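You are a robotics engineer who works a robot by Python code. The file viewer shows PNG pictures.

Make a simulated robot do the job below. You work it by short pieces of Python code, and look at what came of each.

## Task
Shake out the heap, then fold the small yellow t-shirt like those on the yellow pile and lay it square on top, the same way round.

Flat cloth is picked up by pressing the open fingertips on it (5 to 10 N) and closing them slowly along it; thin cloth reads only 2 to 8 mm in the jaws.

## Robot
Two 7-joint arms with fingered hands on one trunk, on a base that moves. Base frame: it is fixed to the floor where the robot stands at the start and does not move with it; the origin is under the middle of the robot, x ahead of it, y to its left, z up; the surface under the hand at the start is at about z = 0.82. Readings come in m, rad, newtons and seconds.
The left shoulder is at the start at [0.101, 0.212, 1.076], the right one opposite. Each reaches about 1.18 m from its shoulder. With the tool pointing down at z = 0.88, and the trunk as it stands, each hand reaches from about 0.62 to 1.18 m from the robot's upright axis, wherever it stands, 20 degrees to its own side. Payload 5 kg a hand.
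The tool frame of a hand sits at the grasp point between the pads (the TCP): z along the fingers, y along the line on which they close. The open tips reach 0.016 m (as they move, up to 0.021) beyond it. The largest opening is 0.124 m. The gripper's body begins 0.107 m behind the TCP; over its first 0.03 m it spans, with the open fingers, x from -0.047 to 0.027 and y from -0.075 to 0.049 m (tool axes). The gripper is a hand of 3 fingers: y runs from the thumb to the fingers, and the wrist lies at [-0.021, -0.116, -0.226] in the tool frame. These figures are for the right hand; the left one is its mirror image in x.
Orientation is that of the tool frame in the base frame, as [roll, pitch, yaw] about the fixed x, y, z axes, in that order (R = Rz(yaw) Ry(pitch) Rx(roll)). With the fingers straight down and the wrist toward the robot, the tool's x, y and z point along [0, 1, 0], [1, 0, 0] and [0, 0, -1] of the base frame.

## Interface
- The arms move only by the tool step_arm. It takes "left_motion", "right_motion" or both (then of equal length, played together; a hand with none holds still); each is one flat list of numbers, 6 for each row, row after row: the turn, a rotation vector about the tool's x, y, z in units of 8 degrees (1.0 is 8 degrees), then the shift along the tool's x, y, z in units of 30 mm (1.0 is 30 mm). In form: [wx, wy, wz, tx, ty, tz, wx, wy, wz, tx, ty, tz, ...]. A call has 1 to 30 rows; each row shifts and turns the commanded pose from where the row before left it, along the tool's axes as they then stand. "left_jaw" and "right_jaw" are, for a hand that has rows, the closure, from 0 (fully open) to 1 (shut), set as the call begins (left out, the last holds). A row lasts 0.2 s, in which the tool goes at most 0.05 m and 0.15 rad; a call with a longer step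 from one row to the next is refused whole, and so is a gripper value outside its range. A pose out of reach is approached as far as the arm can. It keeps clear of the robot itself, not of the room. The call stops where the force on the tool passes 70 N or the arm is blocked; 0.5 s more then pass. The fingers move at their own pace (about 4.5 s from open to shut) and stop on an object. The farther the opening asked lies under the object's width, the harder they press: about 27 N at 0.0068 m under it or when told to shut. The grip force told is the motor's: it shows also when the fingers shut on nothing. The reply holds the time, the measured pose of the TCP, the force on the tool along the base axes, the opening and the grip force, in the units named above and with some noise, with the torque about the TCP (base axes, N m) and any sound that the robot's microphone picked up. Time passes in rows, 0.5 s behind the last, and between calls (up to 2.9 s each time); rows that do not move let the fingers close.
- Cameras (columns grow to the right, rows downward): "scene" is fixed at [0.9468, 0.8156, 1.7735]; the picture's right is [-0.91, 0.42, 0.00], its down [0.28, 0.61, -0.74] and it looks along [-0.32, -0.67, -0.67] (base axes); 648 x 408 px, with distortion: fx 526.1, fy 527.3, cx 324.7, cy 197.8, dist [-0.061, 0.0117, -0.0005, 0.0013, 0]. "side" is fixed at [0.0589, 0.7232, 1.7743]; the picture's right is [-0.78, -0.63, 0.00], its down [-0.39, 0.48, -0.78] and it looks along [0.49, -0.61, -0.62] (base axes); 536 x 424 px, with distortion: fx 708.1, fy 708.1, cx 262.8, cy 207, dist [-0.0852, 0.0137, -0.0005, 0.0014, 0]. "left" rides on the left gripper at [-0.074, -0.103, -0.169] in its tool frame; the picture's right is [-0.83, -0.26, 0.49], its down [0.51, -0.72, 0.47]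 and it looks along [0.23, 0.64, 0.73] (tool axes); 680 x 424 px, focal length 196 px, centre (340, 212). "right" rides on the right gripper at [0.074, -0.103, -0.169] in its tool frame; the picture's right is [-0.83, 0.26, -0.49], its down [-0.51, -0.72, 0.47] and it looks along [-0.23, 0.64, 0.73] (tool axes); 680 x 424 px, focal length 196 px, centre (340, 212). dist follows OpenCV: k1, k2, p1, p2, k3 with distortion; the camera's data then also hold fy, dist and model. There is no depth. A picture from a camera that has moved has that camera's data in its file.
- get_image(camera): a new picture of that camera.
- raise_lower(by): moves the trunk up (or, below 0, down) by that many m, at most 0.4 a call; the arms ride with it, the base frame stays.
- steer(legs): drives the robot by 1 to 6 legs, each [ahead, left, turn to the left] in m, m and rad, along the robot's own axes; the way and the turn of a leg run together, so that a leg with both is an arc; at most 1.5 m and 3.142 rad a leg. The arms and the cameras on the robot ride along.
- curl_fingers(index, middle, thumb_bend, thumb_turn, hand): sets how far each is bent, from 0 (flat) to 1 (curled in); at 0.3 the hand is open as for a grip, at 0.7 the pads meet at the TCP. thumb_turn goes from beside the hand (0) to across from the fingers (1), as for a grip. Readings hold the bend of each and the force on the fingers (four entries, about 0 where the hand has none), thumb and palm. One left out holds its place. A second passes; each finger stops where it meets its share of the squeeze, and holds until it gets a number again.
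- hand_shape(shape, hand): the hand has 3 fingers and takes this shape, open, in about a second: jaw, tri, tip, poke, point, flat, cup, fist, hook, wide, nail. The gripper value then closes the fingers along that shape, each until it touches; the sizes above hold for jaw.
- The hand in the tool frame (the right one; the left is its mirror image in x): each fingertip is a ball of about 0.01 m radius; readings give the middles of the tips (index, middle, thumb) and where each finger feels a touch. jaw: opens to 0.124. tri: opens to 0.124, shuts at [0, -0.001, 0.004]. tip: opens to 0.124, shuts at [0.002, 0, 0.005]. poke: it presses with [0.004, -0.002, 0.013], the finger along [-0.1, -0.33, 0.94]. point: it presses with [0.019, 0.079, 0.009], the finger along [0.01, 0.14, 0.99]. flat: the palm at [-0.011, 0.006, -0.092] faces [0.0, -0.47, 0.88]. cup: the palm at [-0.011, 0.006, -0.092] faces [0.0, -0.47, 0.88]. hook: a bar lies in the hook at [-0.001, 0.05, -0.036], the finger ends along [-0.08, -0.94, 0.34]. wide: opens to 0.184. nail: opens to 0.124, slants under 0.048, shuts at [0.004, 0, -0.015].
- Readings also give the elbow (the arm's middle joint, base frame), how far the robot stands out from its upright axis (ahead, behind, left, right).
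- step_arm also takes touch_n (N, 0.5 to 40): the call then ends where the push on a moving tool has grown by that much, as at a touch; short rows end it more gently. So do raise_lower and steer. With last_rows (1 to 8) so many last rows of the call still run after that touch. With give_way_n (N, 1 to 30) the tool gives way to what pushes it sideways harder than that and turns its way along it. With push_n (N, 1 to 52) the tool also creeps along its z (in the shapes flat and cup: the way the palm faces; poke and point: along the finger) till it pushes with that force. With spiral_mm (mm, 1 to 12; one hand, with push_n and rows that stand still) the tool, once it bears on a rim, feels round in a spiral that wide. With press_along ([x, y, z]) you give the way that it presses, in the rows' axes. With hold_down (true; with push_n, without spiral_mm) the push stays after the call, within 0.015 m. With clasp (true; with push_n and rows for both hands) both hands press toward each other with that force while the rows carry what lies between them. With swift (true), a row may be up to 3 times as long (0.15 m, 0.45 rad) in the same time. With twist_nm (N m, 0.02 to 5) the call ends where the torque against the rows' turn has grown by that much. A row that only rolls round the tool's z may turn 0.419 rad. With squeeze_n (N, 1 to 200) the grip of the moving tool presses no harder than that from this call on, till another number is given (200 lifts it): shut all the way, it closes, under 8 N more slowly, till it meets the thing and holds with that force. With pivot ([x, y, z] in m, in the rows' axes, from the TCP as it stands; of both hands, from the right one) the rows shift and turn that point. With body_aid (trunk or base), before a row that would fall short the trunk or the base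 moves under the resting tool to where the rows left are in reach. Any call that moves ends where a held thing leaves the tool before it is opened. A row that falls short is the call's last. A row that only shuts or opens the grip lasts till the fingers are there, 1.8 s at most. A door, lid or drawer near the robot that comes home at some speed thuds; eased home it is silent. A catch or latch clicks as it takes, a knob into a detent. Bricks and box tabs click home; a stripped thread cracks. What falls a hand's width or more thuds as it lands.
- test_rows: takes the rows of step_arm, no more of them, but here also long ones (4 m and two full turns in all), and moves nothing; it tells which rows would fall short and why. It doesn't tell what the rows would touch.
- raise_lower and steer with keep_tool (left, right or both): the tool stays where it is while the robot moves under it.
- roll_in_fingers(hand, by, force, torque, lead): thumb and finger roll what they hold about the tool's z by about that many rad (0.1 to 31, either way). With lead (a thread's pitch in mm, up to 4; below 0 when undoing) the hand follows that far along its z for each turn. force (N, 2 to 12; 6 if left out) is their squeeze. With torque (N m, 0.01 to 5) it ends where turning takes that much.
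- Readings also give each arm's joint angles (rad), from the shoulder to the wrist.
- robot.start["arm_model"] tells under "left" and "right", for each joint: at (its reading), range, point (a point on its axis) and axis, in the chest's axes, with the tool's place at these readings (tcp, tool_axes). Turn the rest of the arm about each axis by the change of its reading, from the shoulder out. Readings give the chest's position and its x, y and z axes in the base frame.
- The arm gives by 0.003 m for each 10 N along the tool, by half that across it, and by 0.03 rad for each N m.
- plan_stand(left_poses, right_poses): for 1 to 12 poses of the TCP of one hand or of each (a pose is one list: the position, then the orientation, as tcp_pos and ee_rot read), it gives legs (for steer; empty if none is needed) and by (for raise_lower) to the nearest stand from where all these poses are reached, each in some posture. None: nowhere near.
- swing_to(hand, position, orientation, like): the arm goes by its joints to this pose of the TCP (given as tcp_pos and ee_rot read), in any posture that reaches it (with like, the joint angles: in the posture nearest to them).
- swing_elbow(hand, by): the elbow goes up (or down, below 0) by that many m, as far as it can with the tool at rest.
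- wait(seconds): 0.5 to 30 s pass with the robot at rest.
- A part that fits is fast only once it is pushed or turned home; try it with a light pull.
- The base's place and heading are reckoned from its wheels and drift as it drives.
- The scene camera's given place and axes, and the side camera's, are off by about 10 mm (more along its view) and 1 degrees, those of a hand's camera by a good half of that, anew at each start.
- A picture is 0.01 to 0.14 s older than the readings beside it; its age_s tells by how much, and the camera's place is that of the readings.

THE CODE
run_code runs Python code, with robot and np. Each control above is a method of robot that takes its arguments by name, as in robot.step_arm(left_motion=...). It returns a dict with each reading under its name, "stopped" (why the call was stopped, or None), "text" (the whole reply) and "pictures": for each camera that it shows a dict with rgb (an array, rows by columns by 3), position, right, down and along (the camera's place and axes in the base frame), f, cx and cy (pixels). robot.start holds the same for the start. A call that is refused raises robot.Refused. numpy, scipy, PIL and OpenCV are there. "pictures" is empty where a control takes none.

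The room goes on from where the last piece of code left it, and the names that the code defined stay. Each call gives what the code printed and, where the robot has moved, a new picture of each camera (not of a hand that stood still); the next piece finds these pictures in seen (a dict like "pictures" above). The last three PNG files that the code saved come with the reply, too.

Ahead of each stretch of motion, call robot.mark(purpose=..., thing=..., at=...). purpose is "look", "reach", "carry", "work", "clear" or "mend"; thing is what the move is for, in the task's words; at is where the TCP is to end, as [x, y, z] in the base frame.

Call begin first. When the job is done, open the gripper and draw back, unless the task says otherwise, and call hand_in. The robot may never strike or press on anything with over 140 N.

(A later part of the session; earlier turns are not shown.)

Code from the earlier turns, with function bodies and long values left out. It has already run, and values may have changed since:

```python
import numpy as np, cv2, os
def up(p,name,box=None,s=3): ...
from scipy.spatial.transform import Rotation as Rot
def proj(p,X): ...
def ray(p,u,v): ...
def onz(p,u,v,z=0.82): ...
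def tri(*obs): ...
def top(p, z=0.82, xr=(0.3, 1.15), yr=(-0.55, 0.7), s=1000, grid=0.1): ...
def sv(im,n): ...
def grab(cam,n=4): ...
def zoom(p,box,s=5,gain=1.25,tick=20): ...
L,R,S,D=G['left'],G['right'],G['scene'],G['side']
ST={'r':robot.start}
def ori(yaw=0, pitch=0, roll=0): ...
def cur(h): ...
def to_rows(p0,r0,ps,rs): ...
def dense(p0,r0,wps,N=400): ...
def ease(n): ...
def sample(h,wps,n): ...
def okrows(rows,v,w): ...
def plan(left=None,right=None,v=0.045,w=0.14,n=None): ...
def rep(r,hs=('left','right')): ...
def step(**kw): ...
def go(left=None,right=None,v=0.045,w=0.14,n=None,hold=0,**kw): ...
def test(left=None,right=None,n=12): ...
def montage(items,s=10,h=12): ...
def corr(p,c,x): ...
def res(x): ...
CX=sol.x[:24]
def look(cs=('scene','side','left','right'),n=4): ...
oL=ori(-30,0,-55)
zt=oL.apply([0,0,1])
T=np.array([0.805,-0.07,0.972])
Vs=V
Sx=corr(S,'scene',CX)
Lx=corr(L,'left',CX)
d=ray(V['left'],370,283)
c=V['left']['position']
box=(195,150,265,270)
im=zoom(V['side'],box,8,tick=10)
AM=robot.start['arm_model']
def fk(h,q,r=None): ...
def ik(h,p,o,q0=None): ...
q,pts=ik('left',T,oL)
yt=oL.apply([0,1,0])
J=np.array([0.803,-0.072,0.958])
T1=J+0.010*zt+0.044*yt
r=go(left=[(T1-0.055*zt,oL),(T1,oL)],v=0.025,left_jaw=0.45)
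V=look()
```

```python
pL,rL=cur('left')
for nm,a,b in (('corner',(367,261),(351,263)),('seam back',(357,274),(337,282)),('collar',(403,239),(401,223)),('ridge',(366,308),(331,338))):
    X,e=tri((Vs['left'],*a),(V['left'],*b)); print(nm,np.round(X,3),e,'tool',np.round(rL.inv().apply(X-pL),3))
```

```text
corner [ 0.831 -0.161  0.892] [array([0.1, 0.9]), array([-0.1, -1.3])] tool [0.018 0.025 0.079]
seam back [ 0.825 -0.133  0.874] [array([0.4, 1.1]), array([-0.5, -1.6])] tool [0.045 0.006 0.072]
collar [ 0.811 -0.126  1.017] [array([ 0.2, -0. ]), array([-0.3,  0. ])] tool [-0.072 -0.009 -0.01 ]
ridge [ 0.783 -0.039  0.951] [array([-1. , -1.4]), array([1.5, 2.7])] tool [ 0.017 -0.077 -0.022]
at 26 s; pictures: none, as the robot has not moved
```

```python
th=pL+rL.apply([0.001,-0.045,0.0025])
o2=ori(-48,0,-55); y2=o2.apply([0,1,0]); z2=o2.apply([0,0,1])
th2=th+0.006*z2
A=th2+0.045*y2; B=th2+0.018*y2
print(np.round(ik('left',B,o2)[1][3],3))
robot.mark(purpose="reach",thing="small yellow t-shirt (left shoulder)",at=list(B))
r=go(left=[(A,o2)],n=3)
r=go(left=[(B,o2)],n=11,hold=3,left_jaw=1.0)
rep(r); print(r['left_fingertips'])
V=look()
sv(zoom(V['left'],(280,190,480,360),6,gain=1.5),'a.png')
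```

```text
[0.534 0.394 0.981]
t 30.3 stopped None
left [ 0.8054 -0.0976  0.9463] [-3.141  0.962  0.731] F [0.0, -1.7, 2.1] w 0.0 g 23.1 elb [0.534, 0.3932, 0.9791]
right [ 0.78   -0.1295  1.0995] [3.138e+00 2.000e-03 1.574e+00] F [-0.1, -0.1, -0.5] w 0.0 g 27.3 elb [0.4601, -0.5149, 1.1729]
[[-0.0076, 0.0054, 0.0058], [0.0149, 0.0034, 0.0047], [-0.0004, -0.0084, 0.0046]]
at 32 s; pictures: scene, left, side, a.png
```

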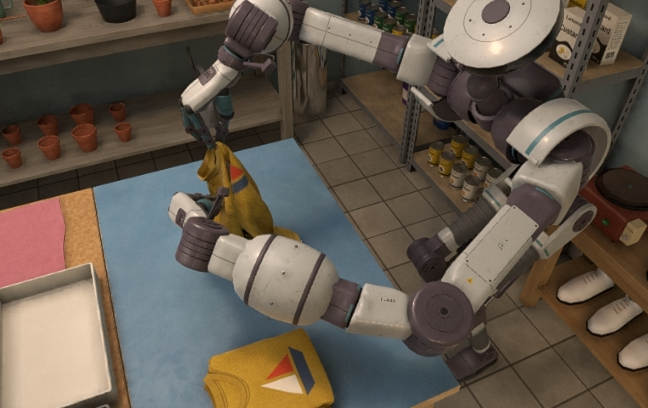

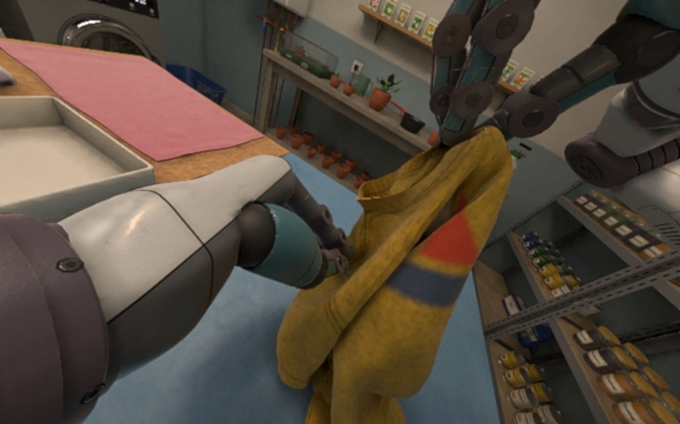

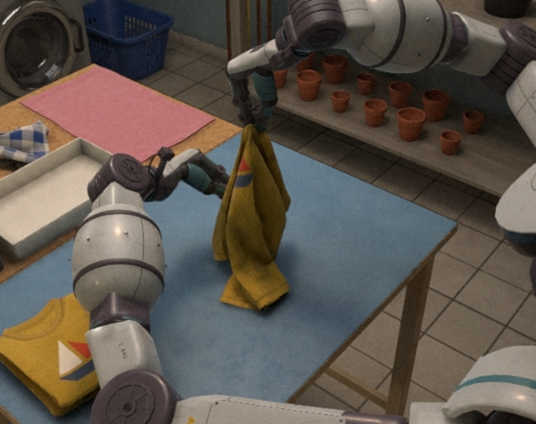

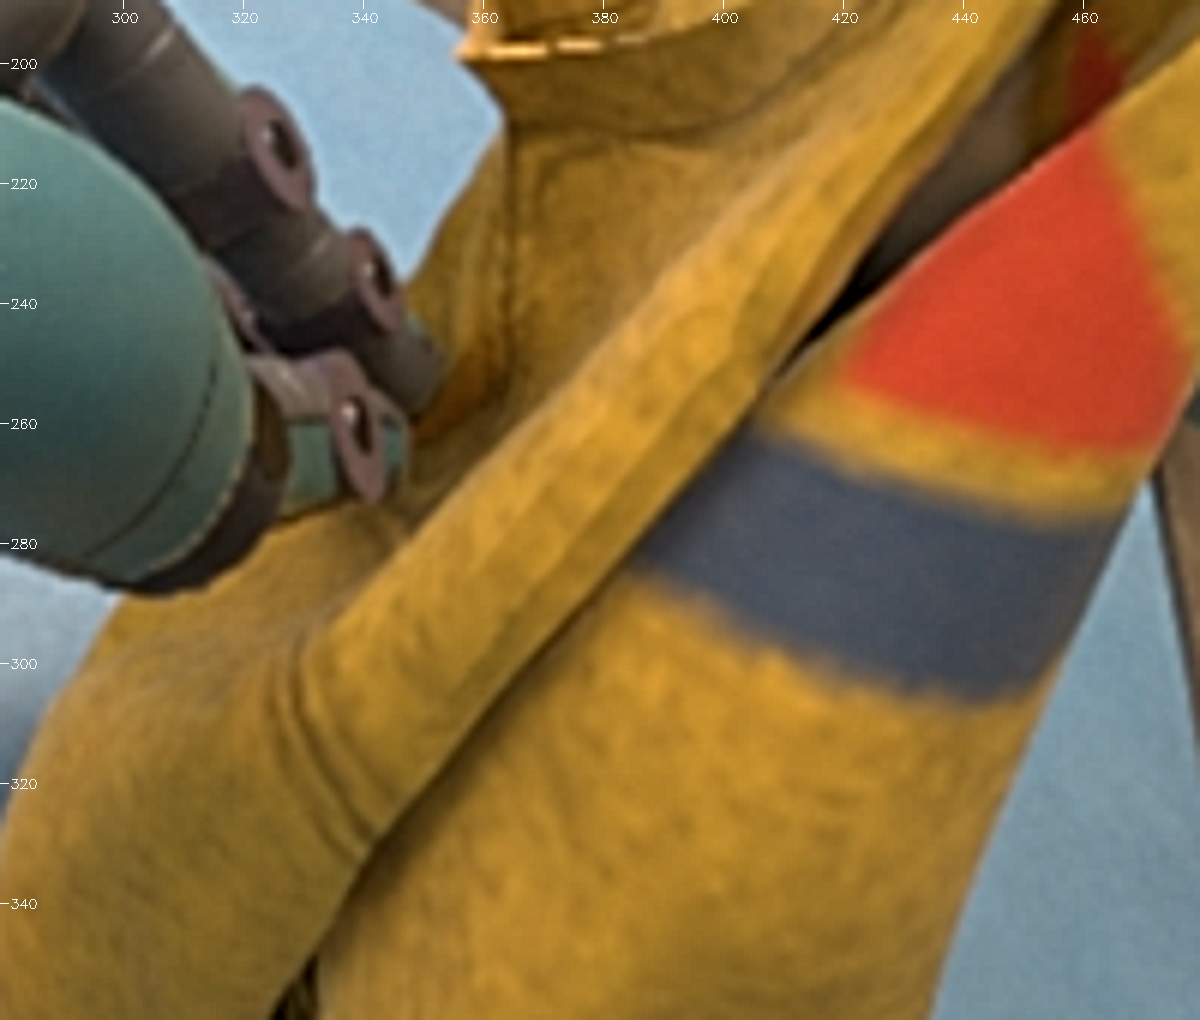

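```python
robot.mark(purpose="work",thing="small yellow t-shirt (lift by the shoulder)",at=[0.80,-0.005,1.03])
r=go(left=[((0.812,-0.05,0.975),ori(-42,0,-53)),((0.80,-0.005,1.03),ori(-30,0,-45))],v=0.025)
rep(r); print(r['left_fingertips'])
V=look()
sv(zoom(V['left'],(280,150,520,380),5,gain=1.5),'a.png')
```

```text
t 34.1 stopped None
left [ 0.799  -0.0047  1.0302] [-3.137  0.783  1.057] F [0.2, -2.5, 1.3] w 0.0 g 3.2 elb [0.4809, 0.5039, 1.0589]
right [ 0.7798 -0.1294  1.0995] [3.138e+00 2.000e-03 1.574e+00] F [0.0, -0.1, -0.5] w 0.0 g 27.2 elb [0.46, -0.5151, 1.1741]
[[-0.0107, 0.007, 0.0045], [0.0167, 0.0046, 0.0047], [0.0009, -0.0069, 0.0025]]
at 35 s; pictures: scene, left, side, a.png
```

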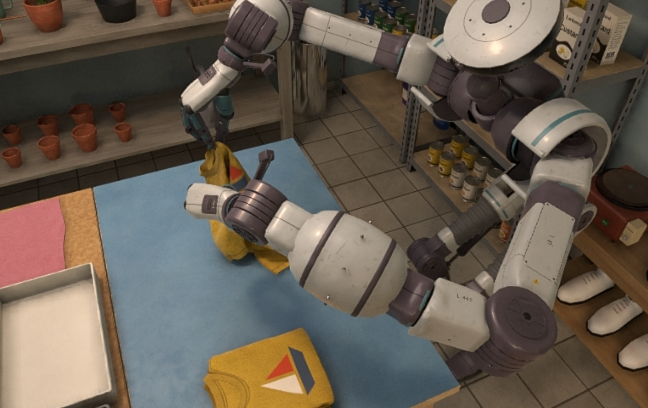

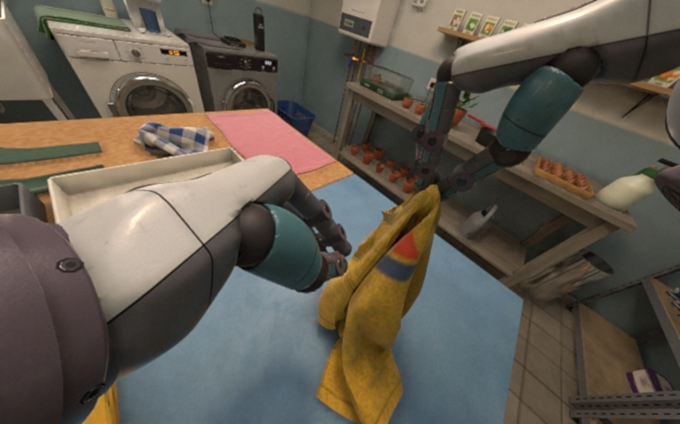

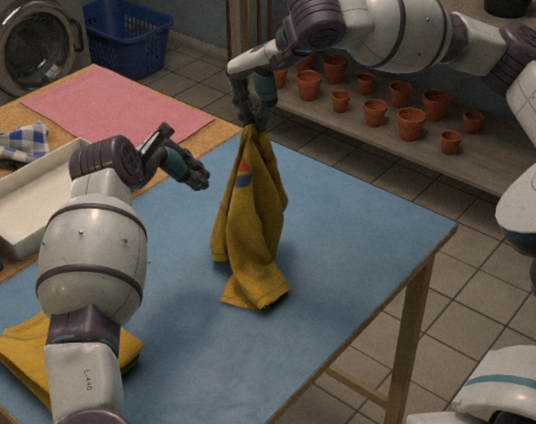

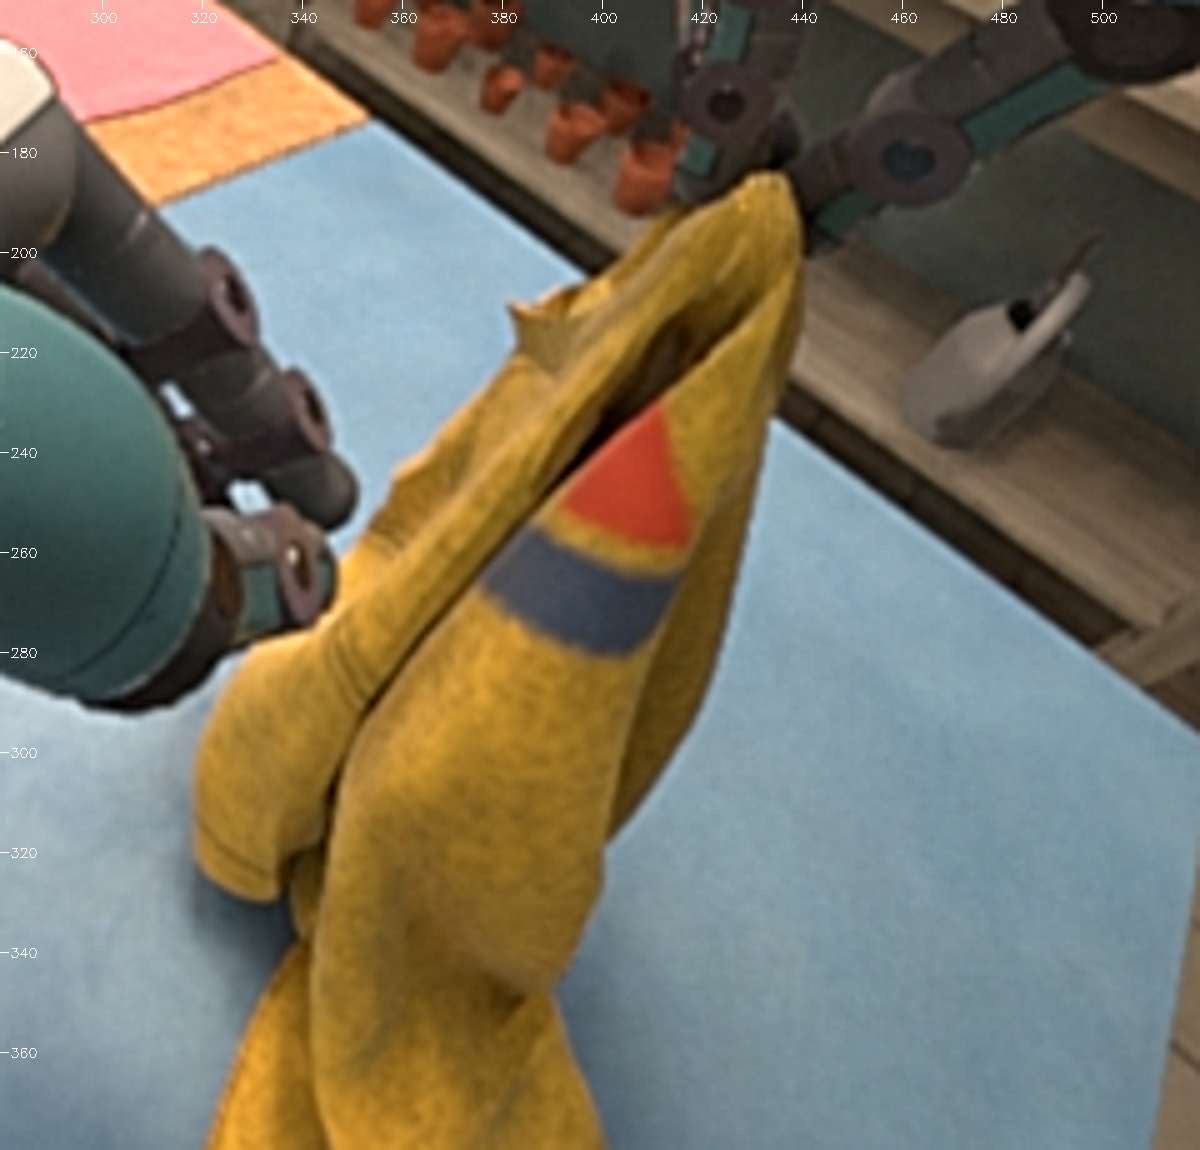

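```python
robot.mark(purpose="mend",thing="small yellow t-shirt (lay it out to take the shoulders)",at=[0.93,-0.265,0.875])
m=plan(left=[((0.80,0.05,1.05),ori(-22,0,-25)),((0.83,0.05,1.03),ori(-15,0,-10))],
       right=[((0.825,-0.175,1.045),ori(0)),((0.885,-0.23,0.96),ori(0)),((0.93,-0.265,0.875),ori(0))],v=0.03)
print(robot.test_rows(**m)['text'][:300])
r=step(**m,left_jaw=0.45); rep(r)
V=look()
sv(top(V['left'],0.84,(0.58,1.05),(-0.40,0.12),2200,0.05),'a.png')
sv(top(V['side'],0.84,(0.58,1.05),(-0.40,0.12),2200,0.05),'b.png')
sv(top(V['right'],0.84,(0.58,1.05),(-0.40,0.12),2200,0.05),'c.png')
```

```text
every row is in reach
left fingertips at the last pose, as now bent (base frame): [[0.835, 0.037, 1.027], [0.839, 0.062, 1.023], [0.824, 0.052, 1.027]]
right fingertips at the last pose, as now bent (base frame): [[0.932, -0.256, 0.87], [0.932, -0.281, 0.87], [0.912, -0.266, 0.871]]
t 38.6 stopped None
left [0.8303 0.0493 1.0305] [3.136 0.176 1.308] F [0.0, -0.9, 0.2] w 0.0677 g 0.1 elb [0.482, 0.492, 1.1568]
right [ 0.9295 -0.2651  0.8757] [ 3.140e+00 -3.000e-03  1.565e+00] F [-0.3, -0.2, -0.1] w 0.0 g 27.2 elb [0.451, -0.5392, 1.0641]
at 39 s; pictures: scene, right, left, side, a.png, b.png, c.png
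```

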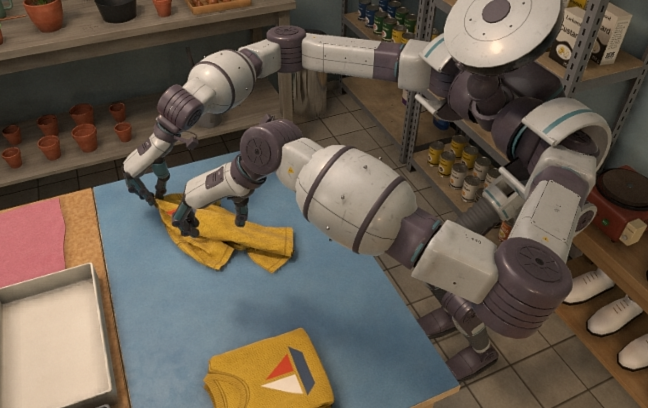

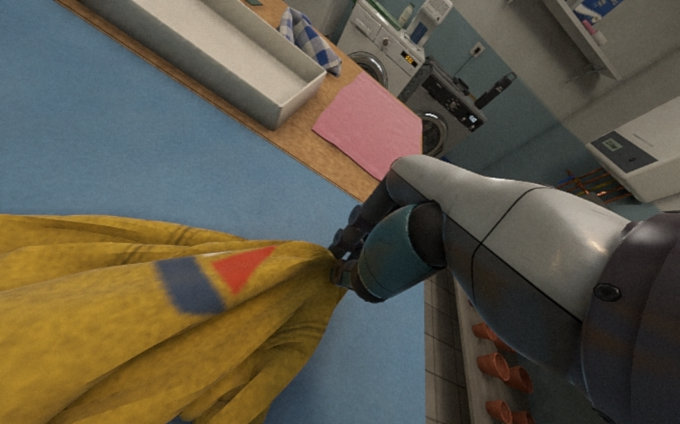

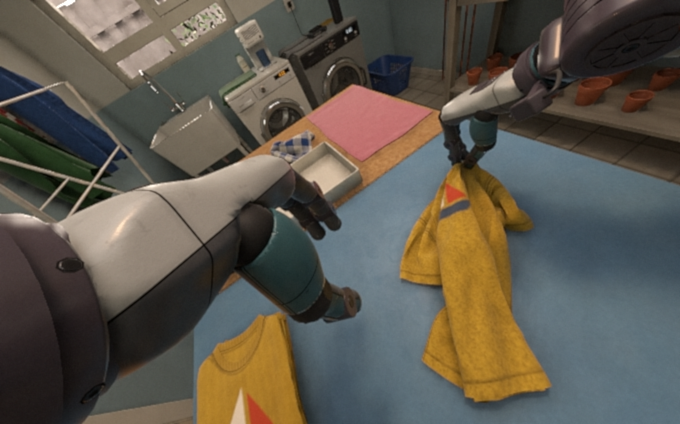

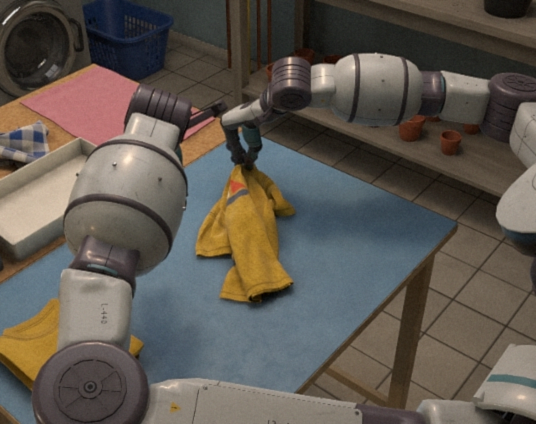

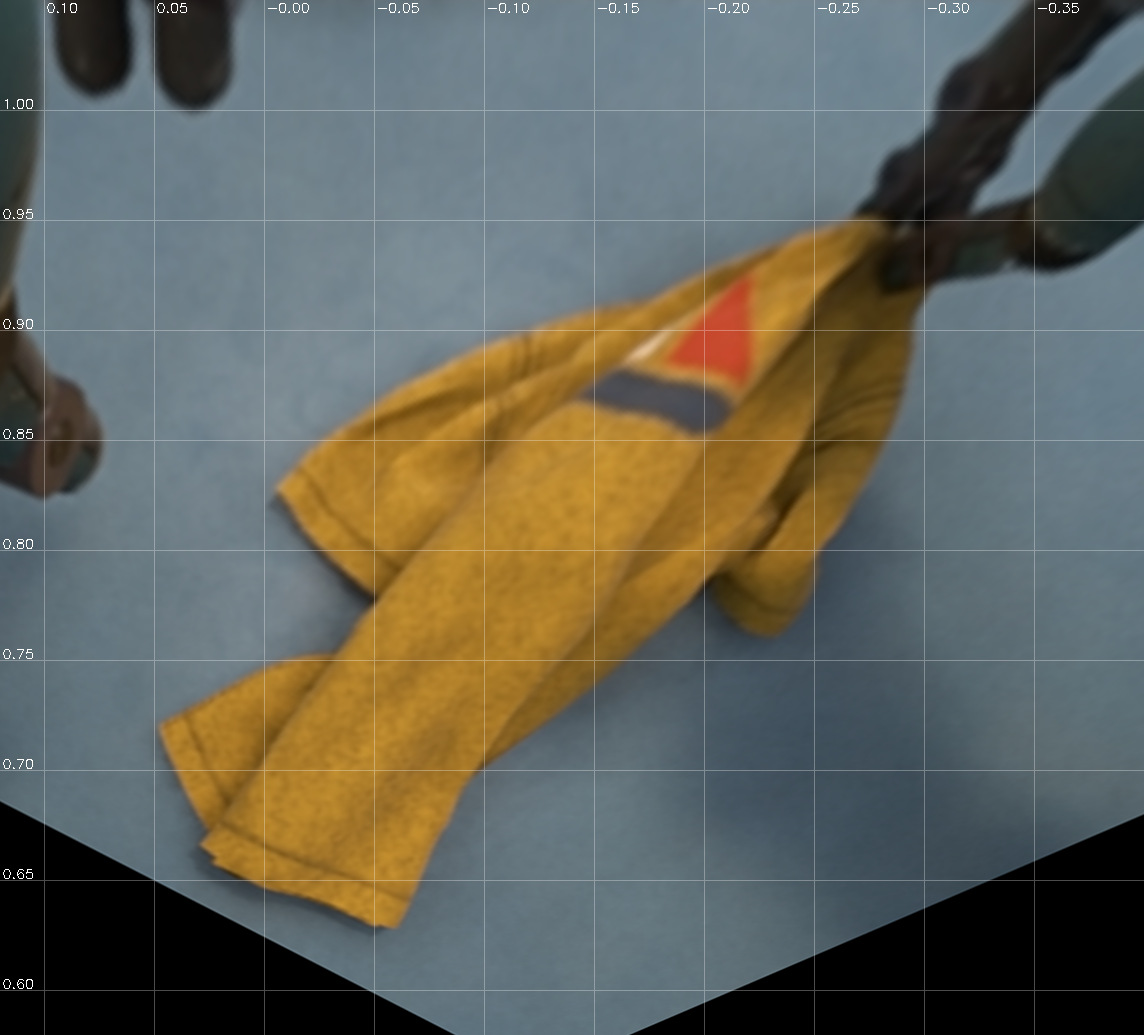

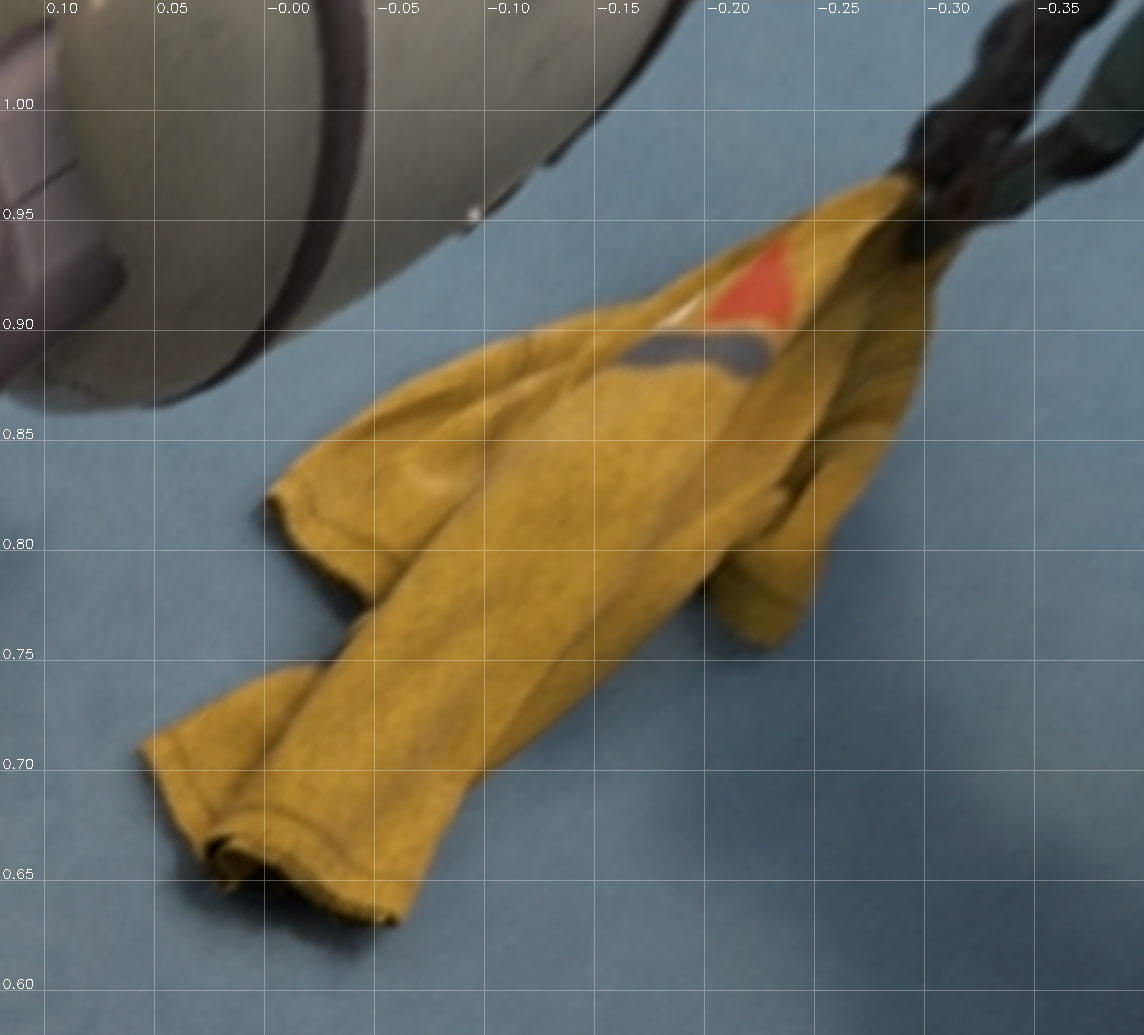

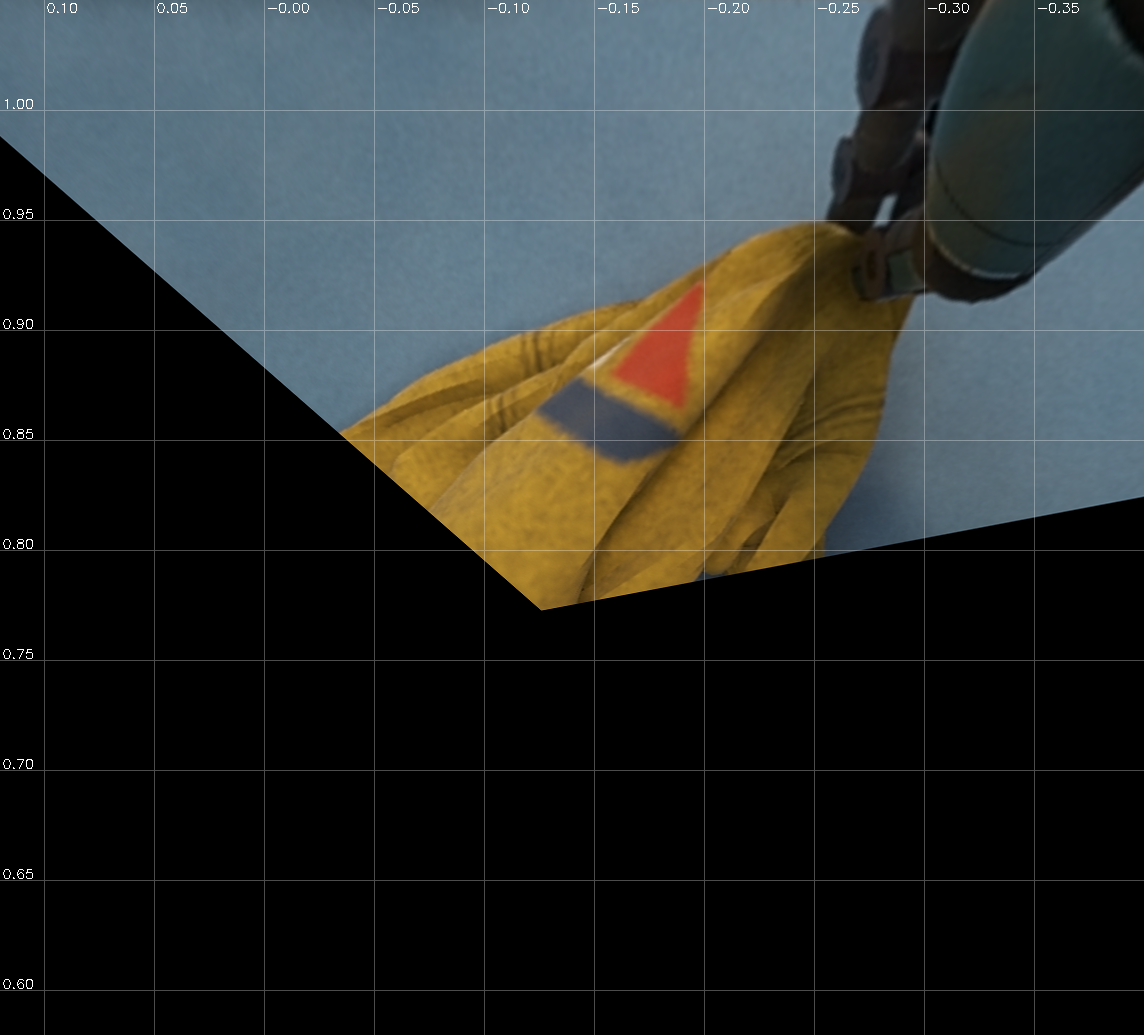

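```python
sv(zoom(V['right'],(90,200,260,290),7,gain=1.6,tick=10),'a.png')
sv(zoom(V['left'],(390,150,540,300),7,gain=1.4,tick=10),'b.png')
sv(zoom(V['scene'],(145,180,255,280),9,tick=10),'c.png')
```

```text
at 39 s; pictures: a.png, b.png, c.png
```

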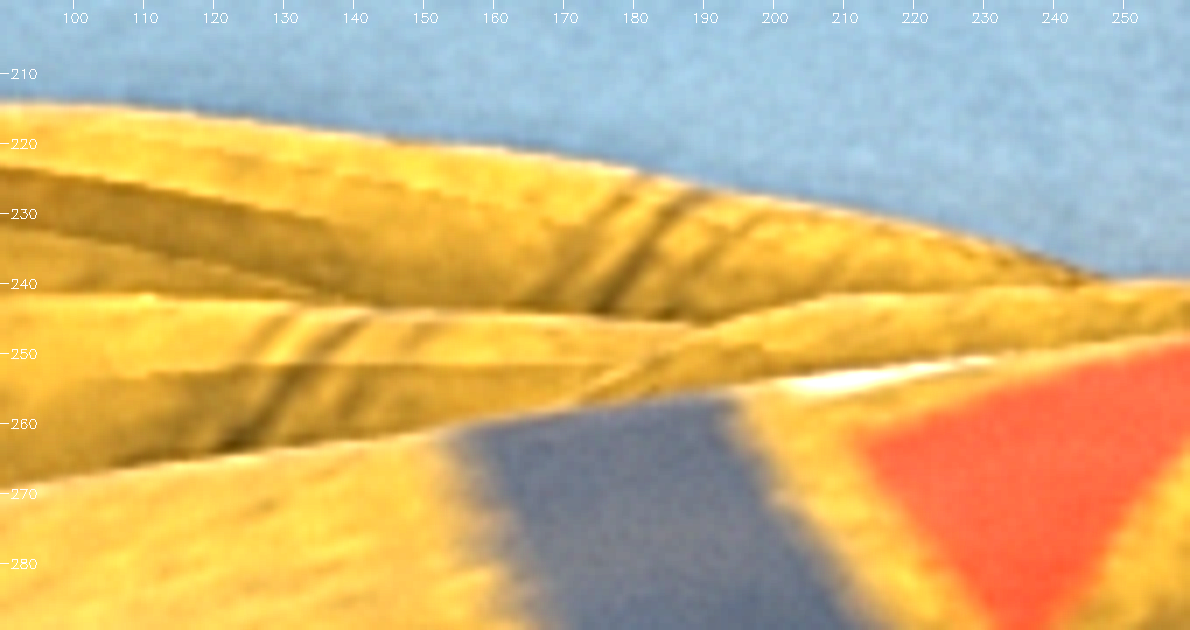

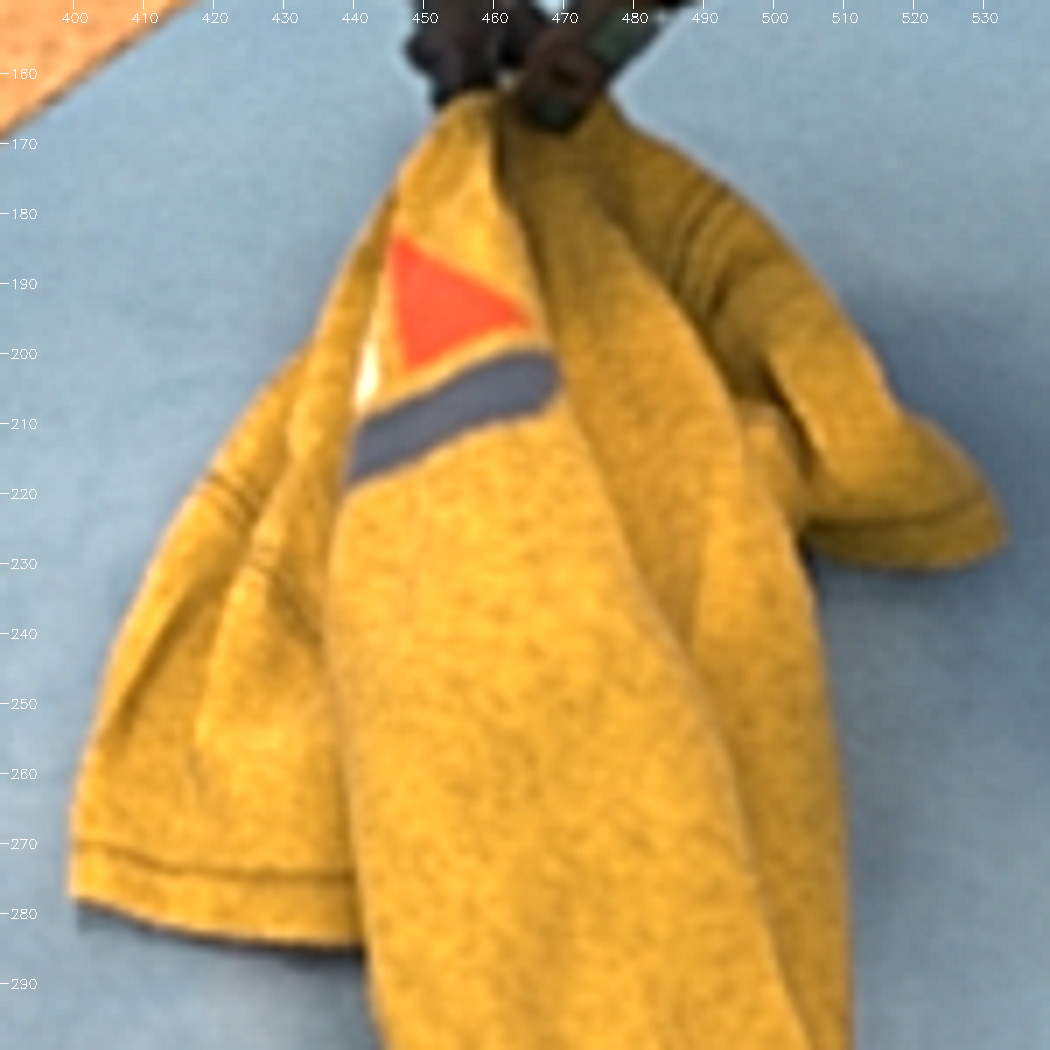

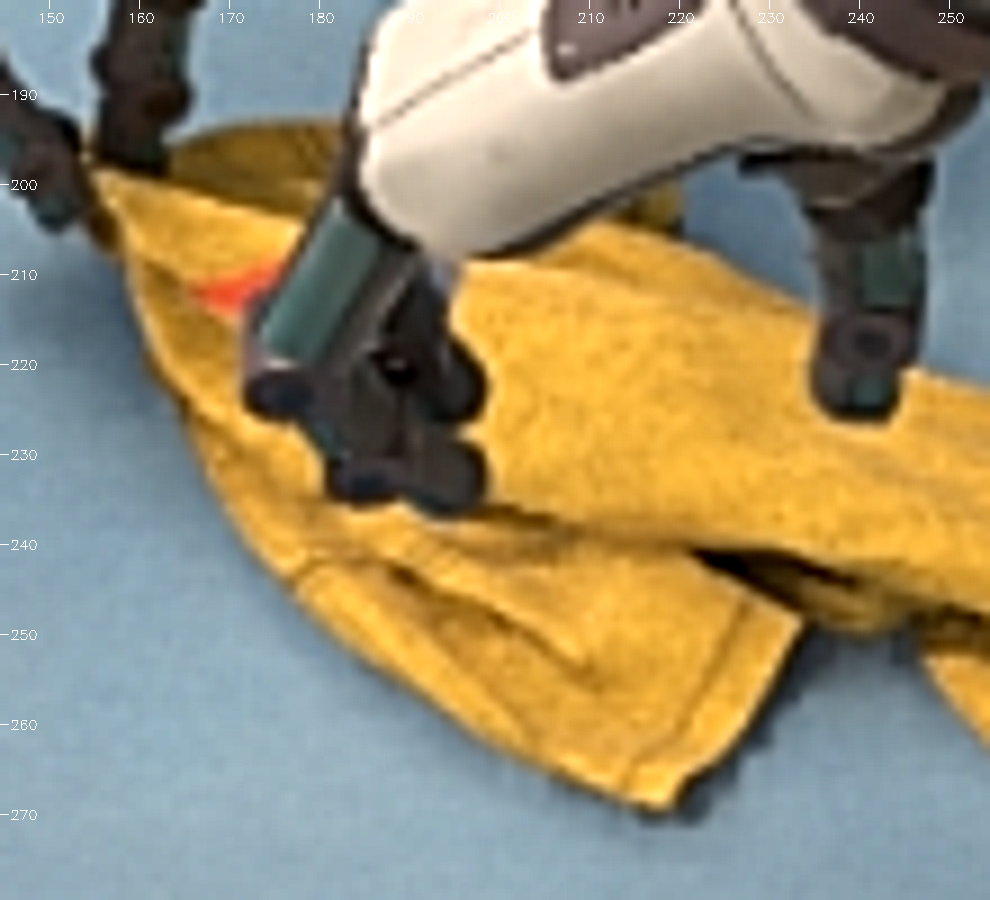

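```python
oL=ori(12,-2,0); PL=np.array([0.905,-0.120,0.836])
robot.mark(purpose="reach",thing="small yellow t-shirt (left shoulder)",at=list(PL))
pR,_=cur('right')
m=plan(left=[((0.895,-0.085,0.93),ori(5,-1,-3)),(PL+[0,0,0.022],oL)],right=[(pR,ori(0,0,30))])
print(robot.test_rows(**m)['text'][:200])
r=step(**m,left_jaw=0.64); rep(r)
r=go(left=[(PL-[0,0,0.008],oL)],n=6,touch_n=5); rep(r,['left']); print(r['left_fingertips'])
V=look()
sv(zoom(V['left'],(260,180,460,360),6,gain=1.5),'a.png')
sv(zoom(V['scene'],(135,180,255,280),8,tick=10),'c.png')
```

```text
every row is in reach
left fingertips at the last pose, as now bent (base frame): [[0.949, -0.119, 0.851], [0.944, -0.095, 0.851], [0.86, -0.129, 0.855]]
right fingertips at the last pose, as now bent
t 40.9 stopped None
left [ 0.9044 -0.1193  0.858 ] [-3.103  0.     1.777] F [0.0, -0.1, -0.3] w 0.0428 g 0.1 elb [0.5759, 0.263, 1.1201]
right [ 0.9293 -0.2653  0.8762] [-3.142 -0.522  1.571] F [0.1, -0.2, -0.2] w 0.0 g 27.1 elb [0.41, -0.5739, 1.018]
t 42.9 stopped stopped in row 6 (left hand): the force on the tool changed by as much as was asked; the commanded pose now lies on the row's line, as far along as the tool got
left [ 0.9047 -0.1209  0.8354] [-3.103  0.     1.777] F [0.1, -0.2, 1.6] w 0.0421 g 0.1 elb [0.5772, 0.262, 1.1049]
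[[-0.0087, 0.0324, 0.0048], [0.0148, 0.0327, 0.0052], [-0.0004, -0.034, 0.0039]]
at 43 s; pictures: scene, right, left, side, a.png, c.png
```

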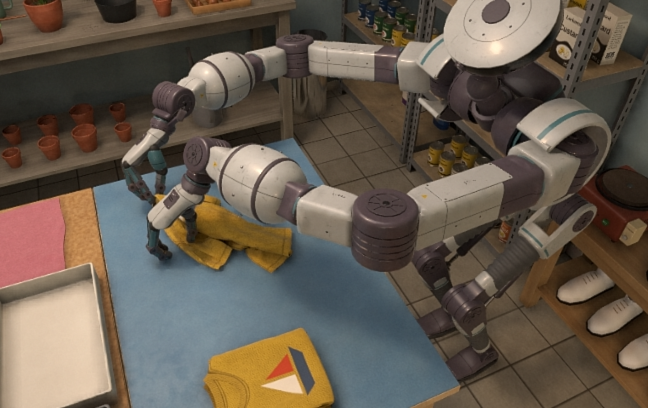

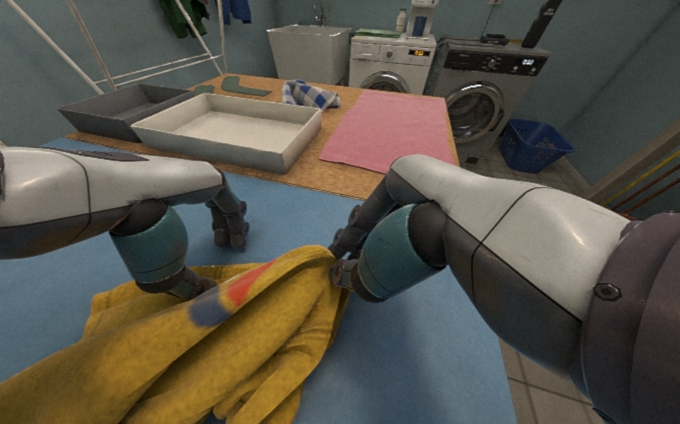

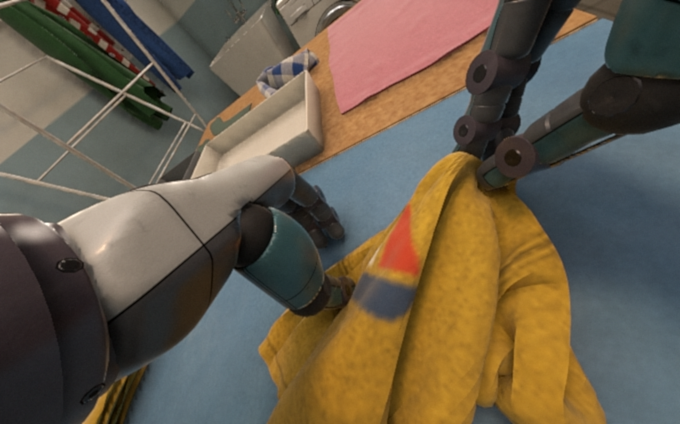

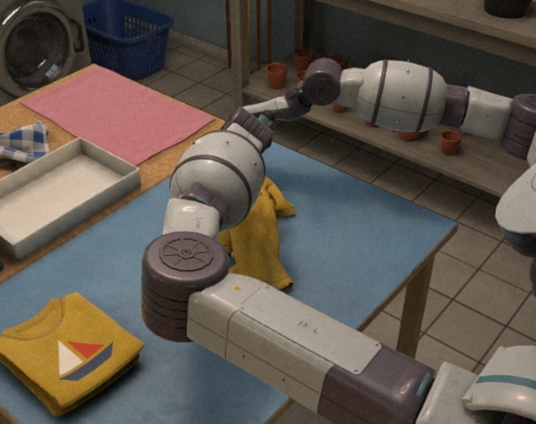

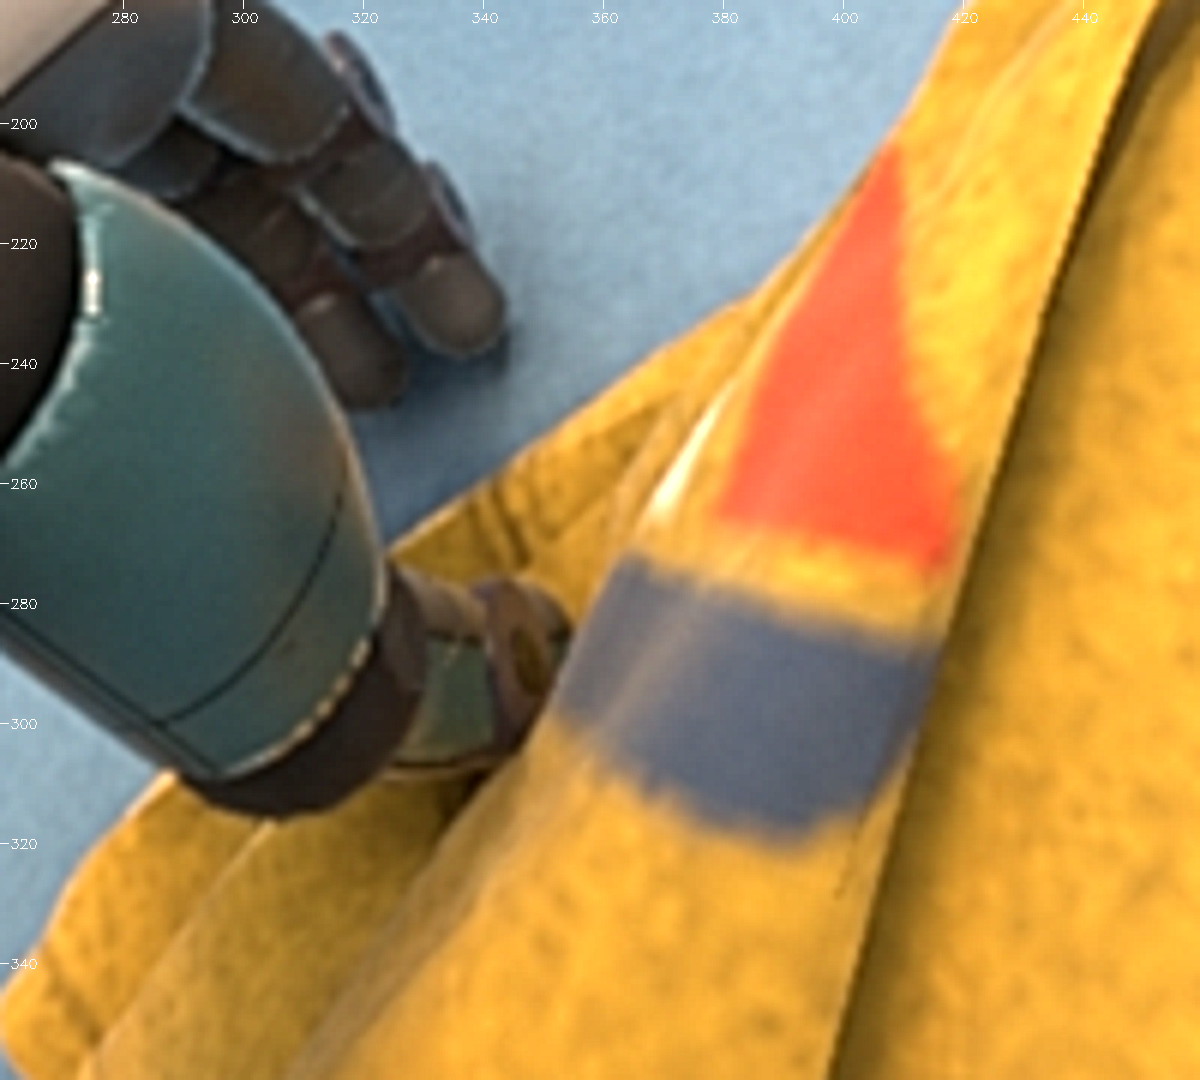

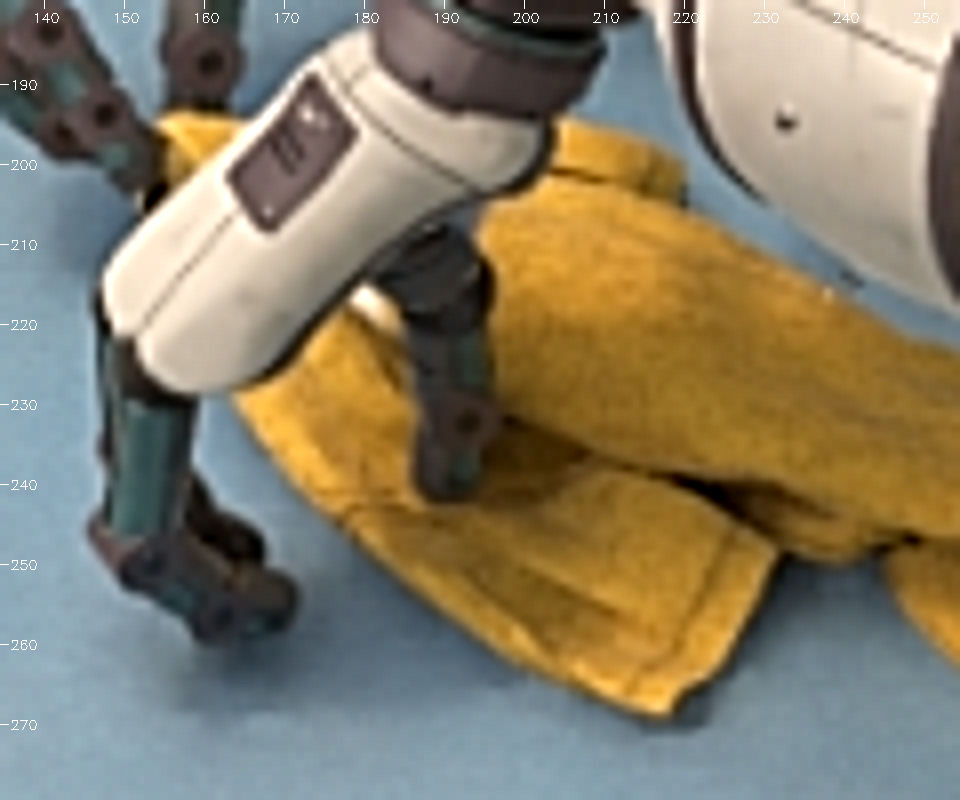

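```python
r=step(left_motion=[0.]*6*3,push_n=7); rep(r,['left'])
r=step(left_motion=[0.]*6*2,push_n=7,left_jaw=1.0); rep(r,['left']); print(r['left_fingertips'])
V=look()
sv(zoom(V['left'],(260,180,460,360),6,gain=1.3),'a.png')
sv(zoom(V['right'],(120,180,300,330),6,gain=1.5,tick=10),'c.png')
```

```text
t 44.1 stopped None
left [ 0.9052 -0.1205  0.8345] [-3.108e+00  1.000e-03  1.777e+00] F [-0.2, 0.3, 6.7] w 0.0437 g 0.1 elb [0.5771, 0.2622, 1.1039]
t 47.0 stopped None
left [ 0.9043 -0.121   0.8339] [-3.103e+00  2.000e-03  1.777e+00] F [-1.0, -1.1, 6.8] w 0.0 g 27.5 elb [0.577, 0.2619, 1.1031]
[[-0.0076, 0.0056, 0.0053], [0.0158, 0.0004, 0.0035], [0.0026, -0.0105, 0.0037]]
at 47 s; pictures: scene, left, side, a.png, c.png
```

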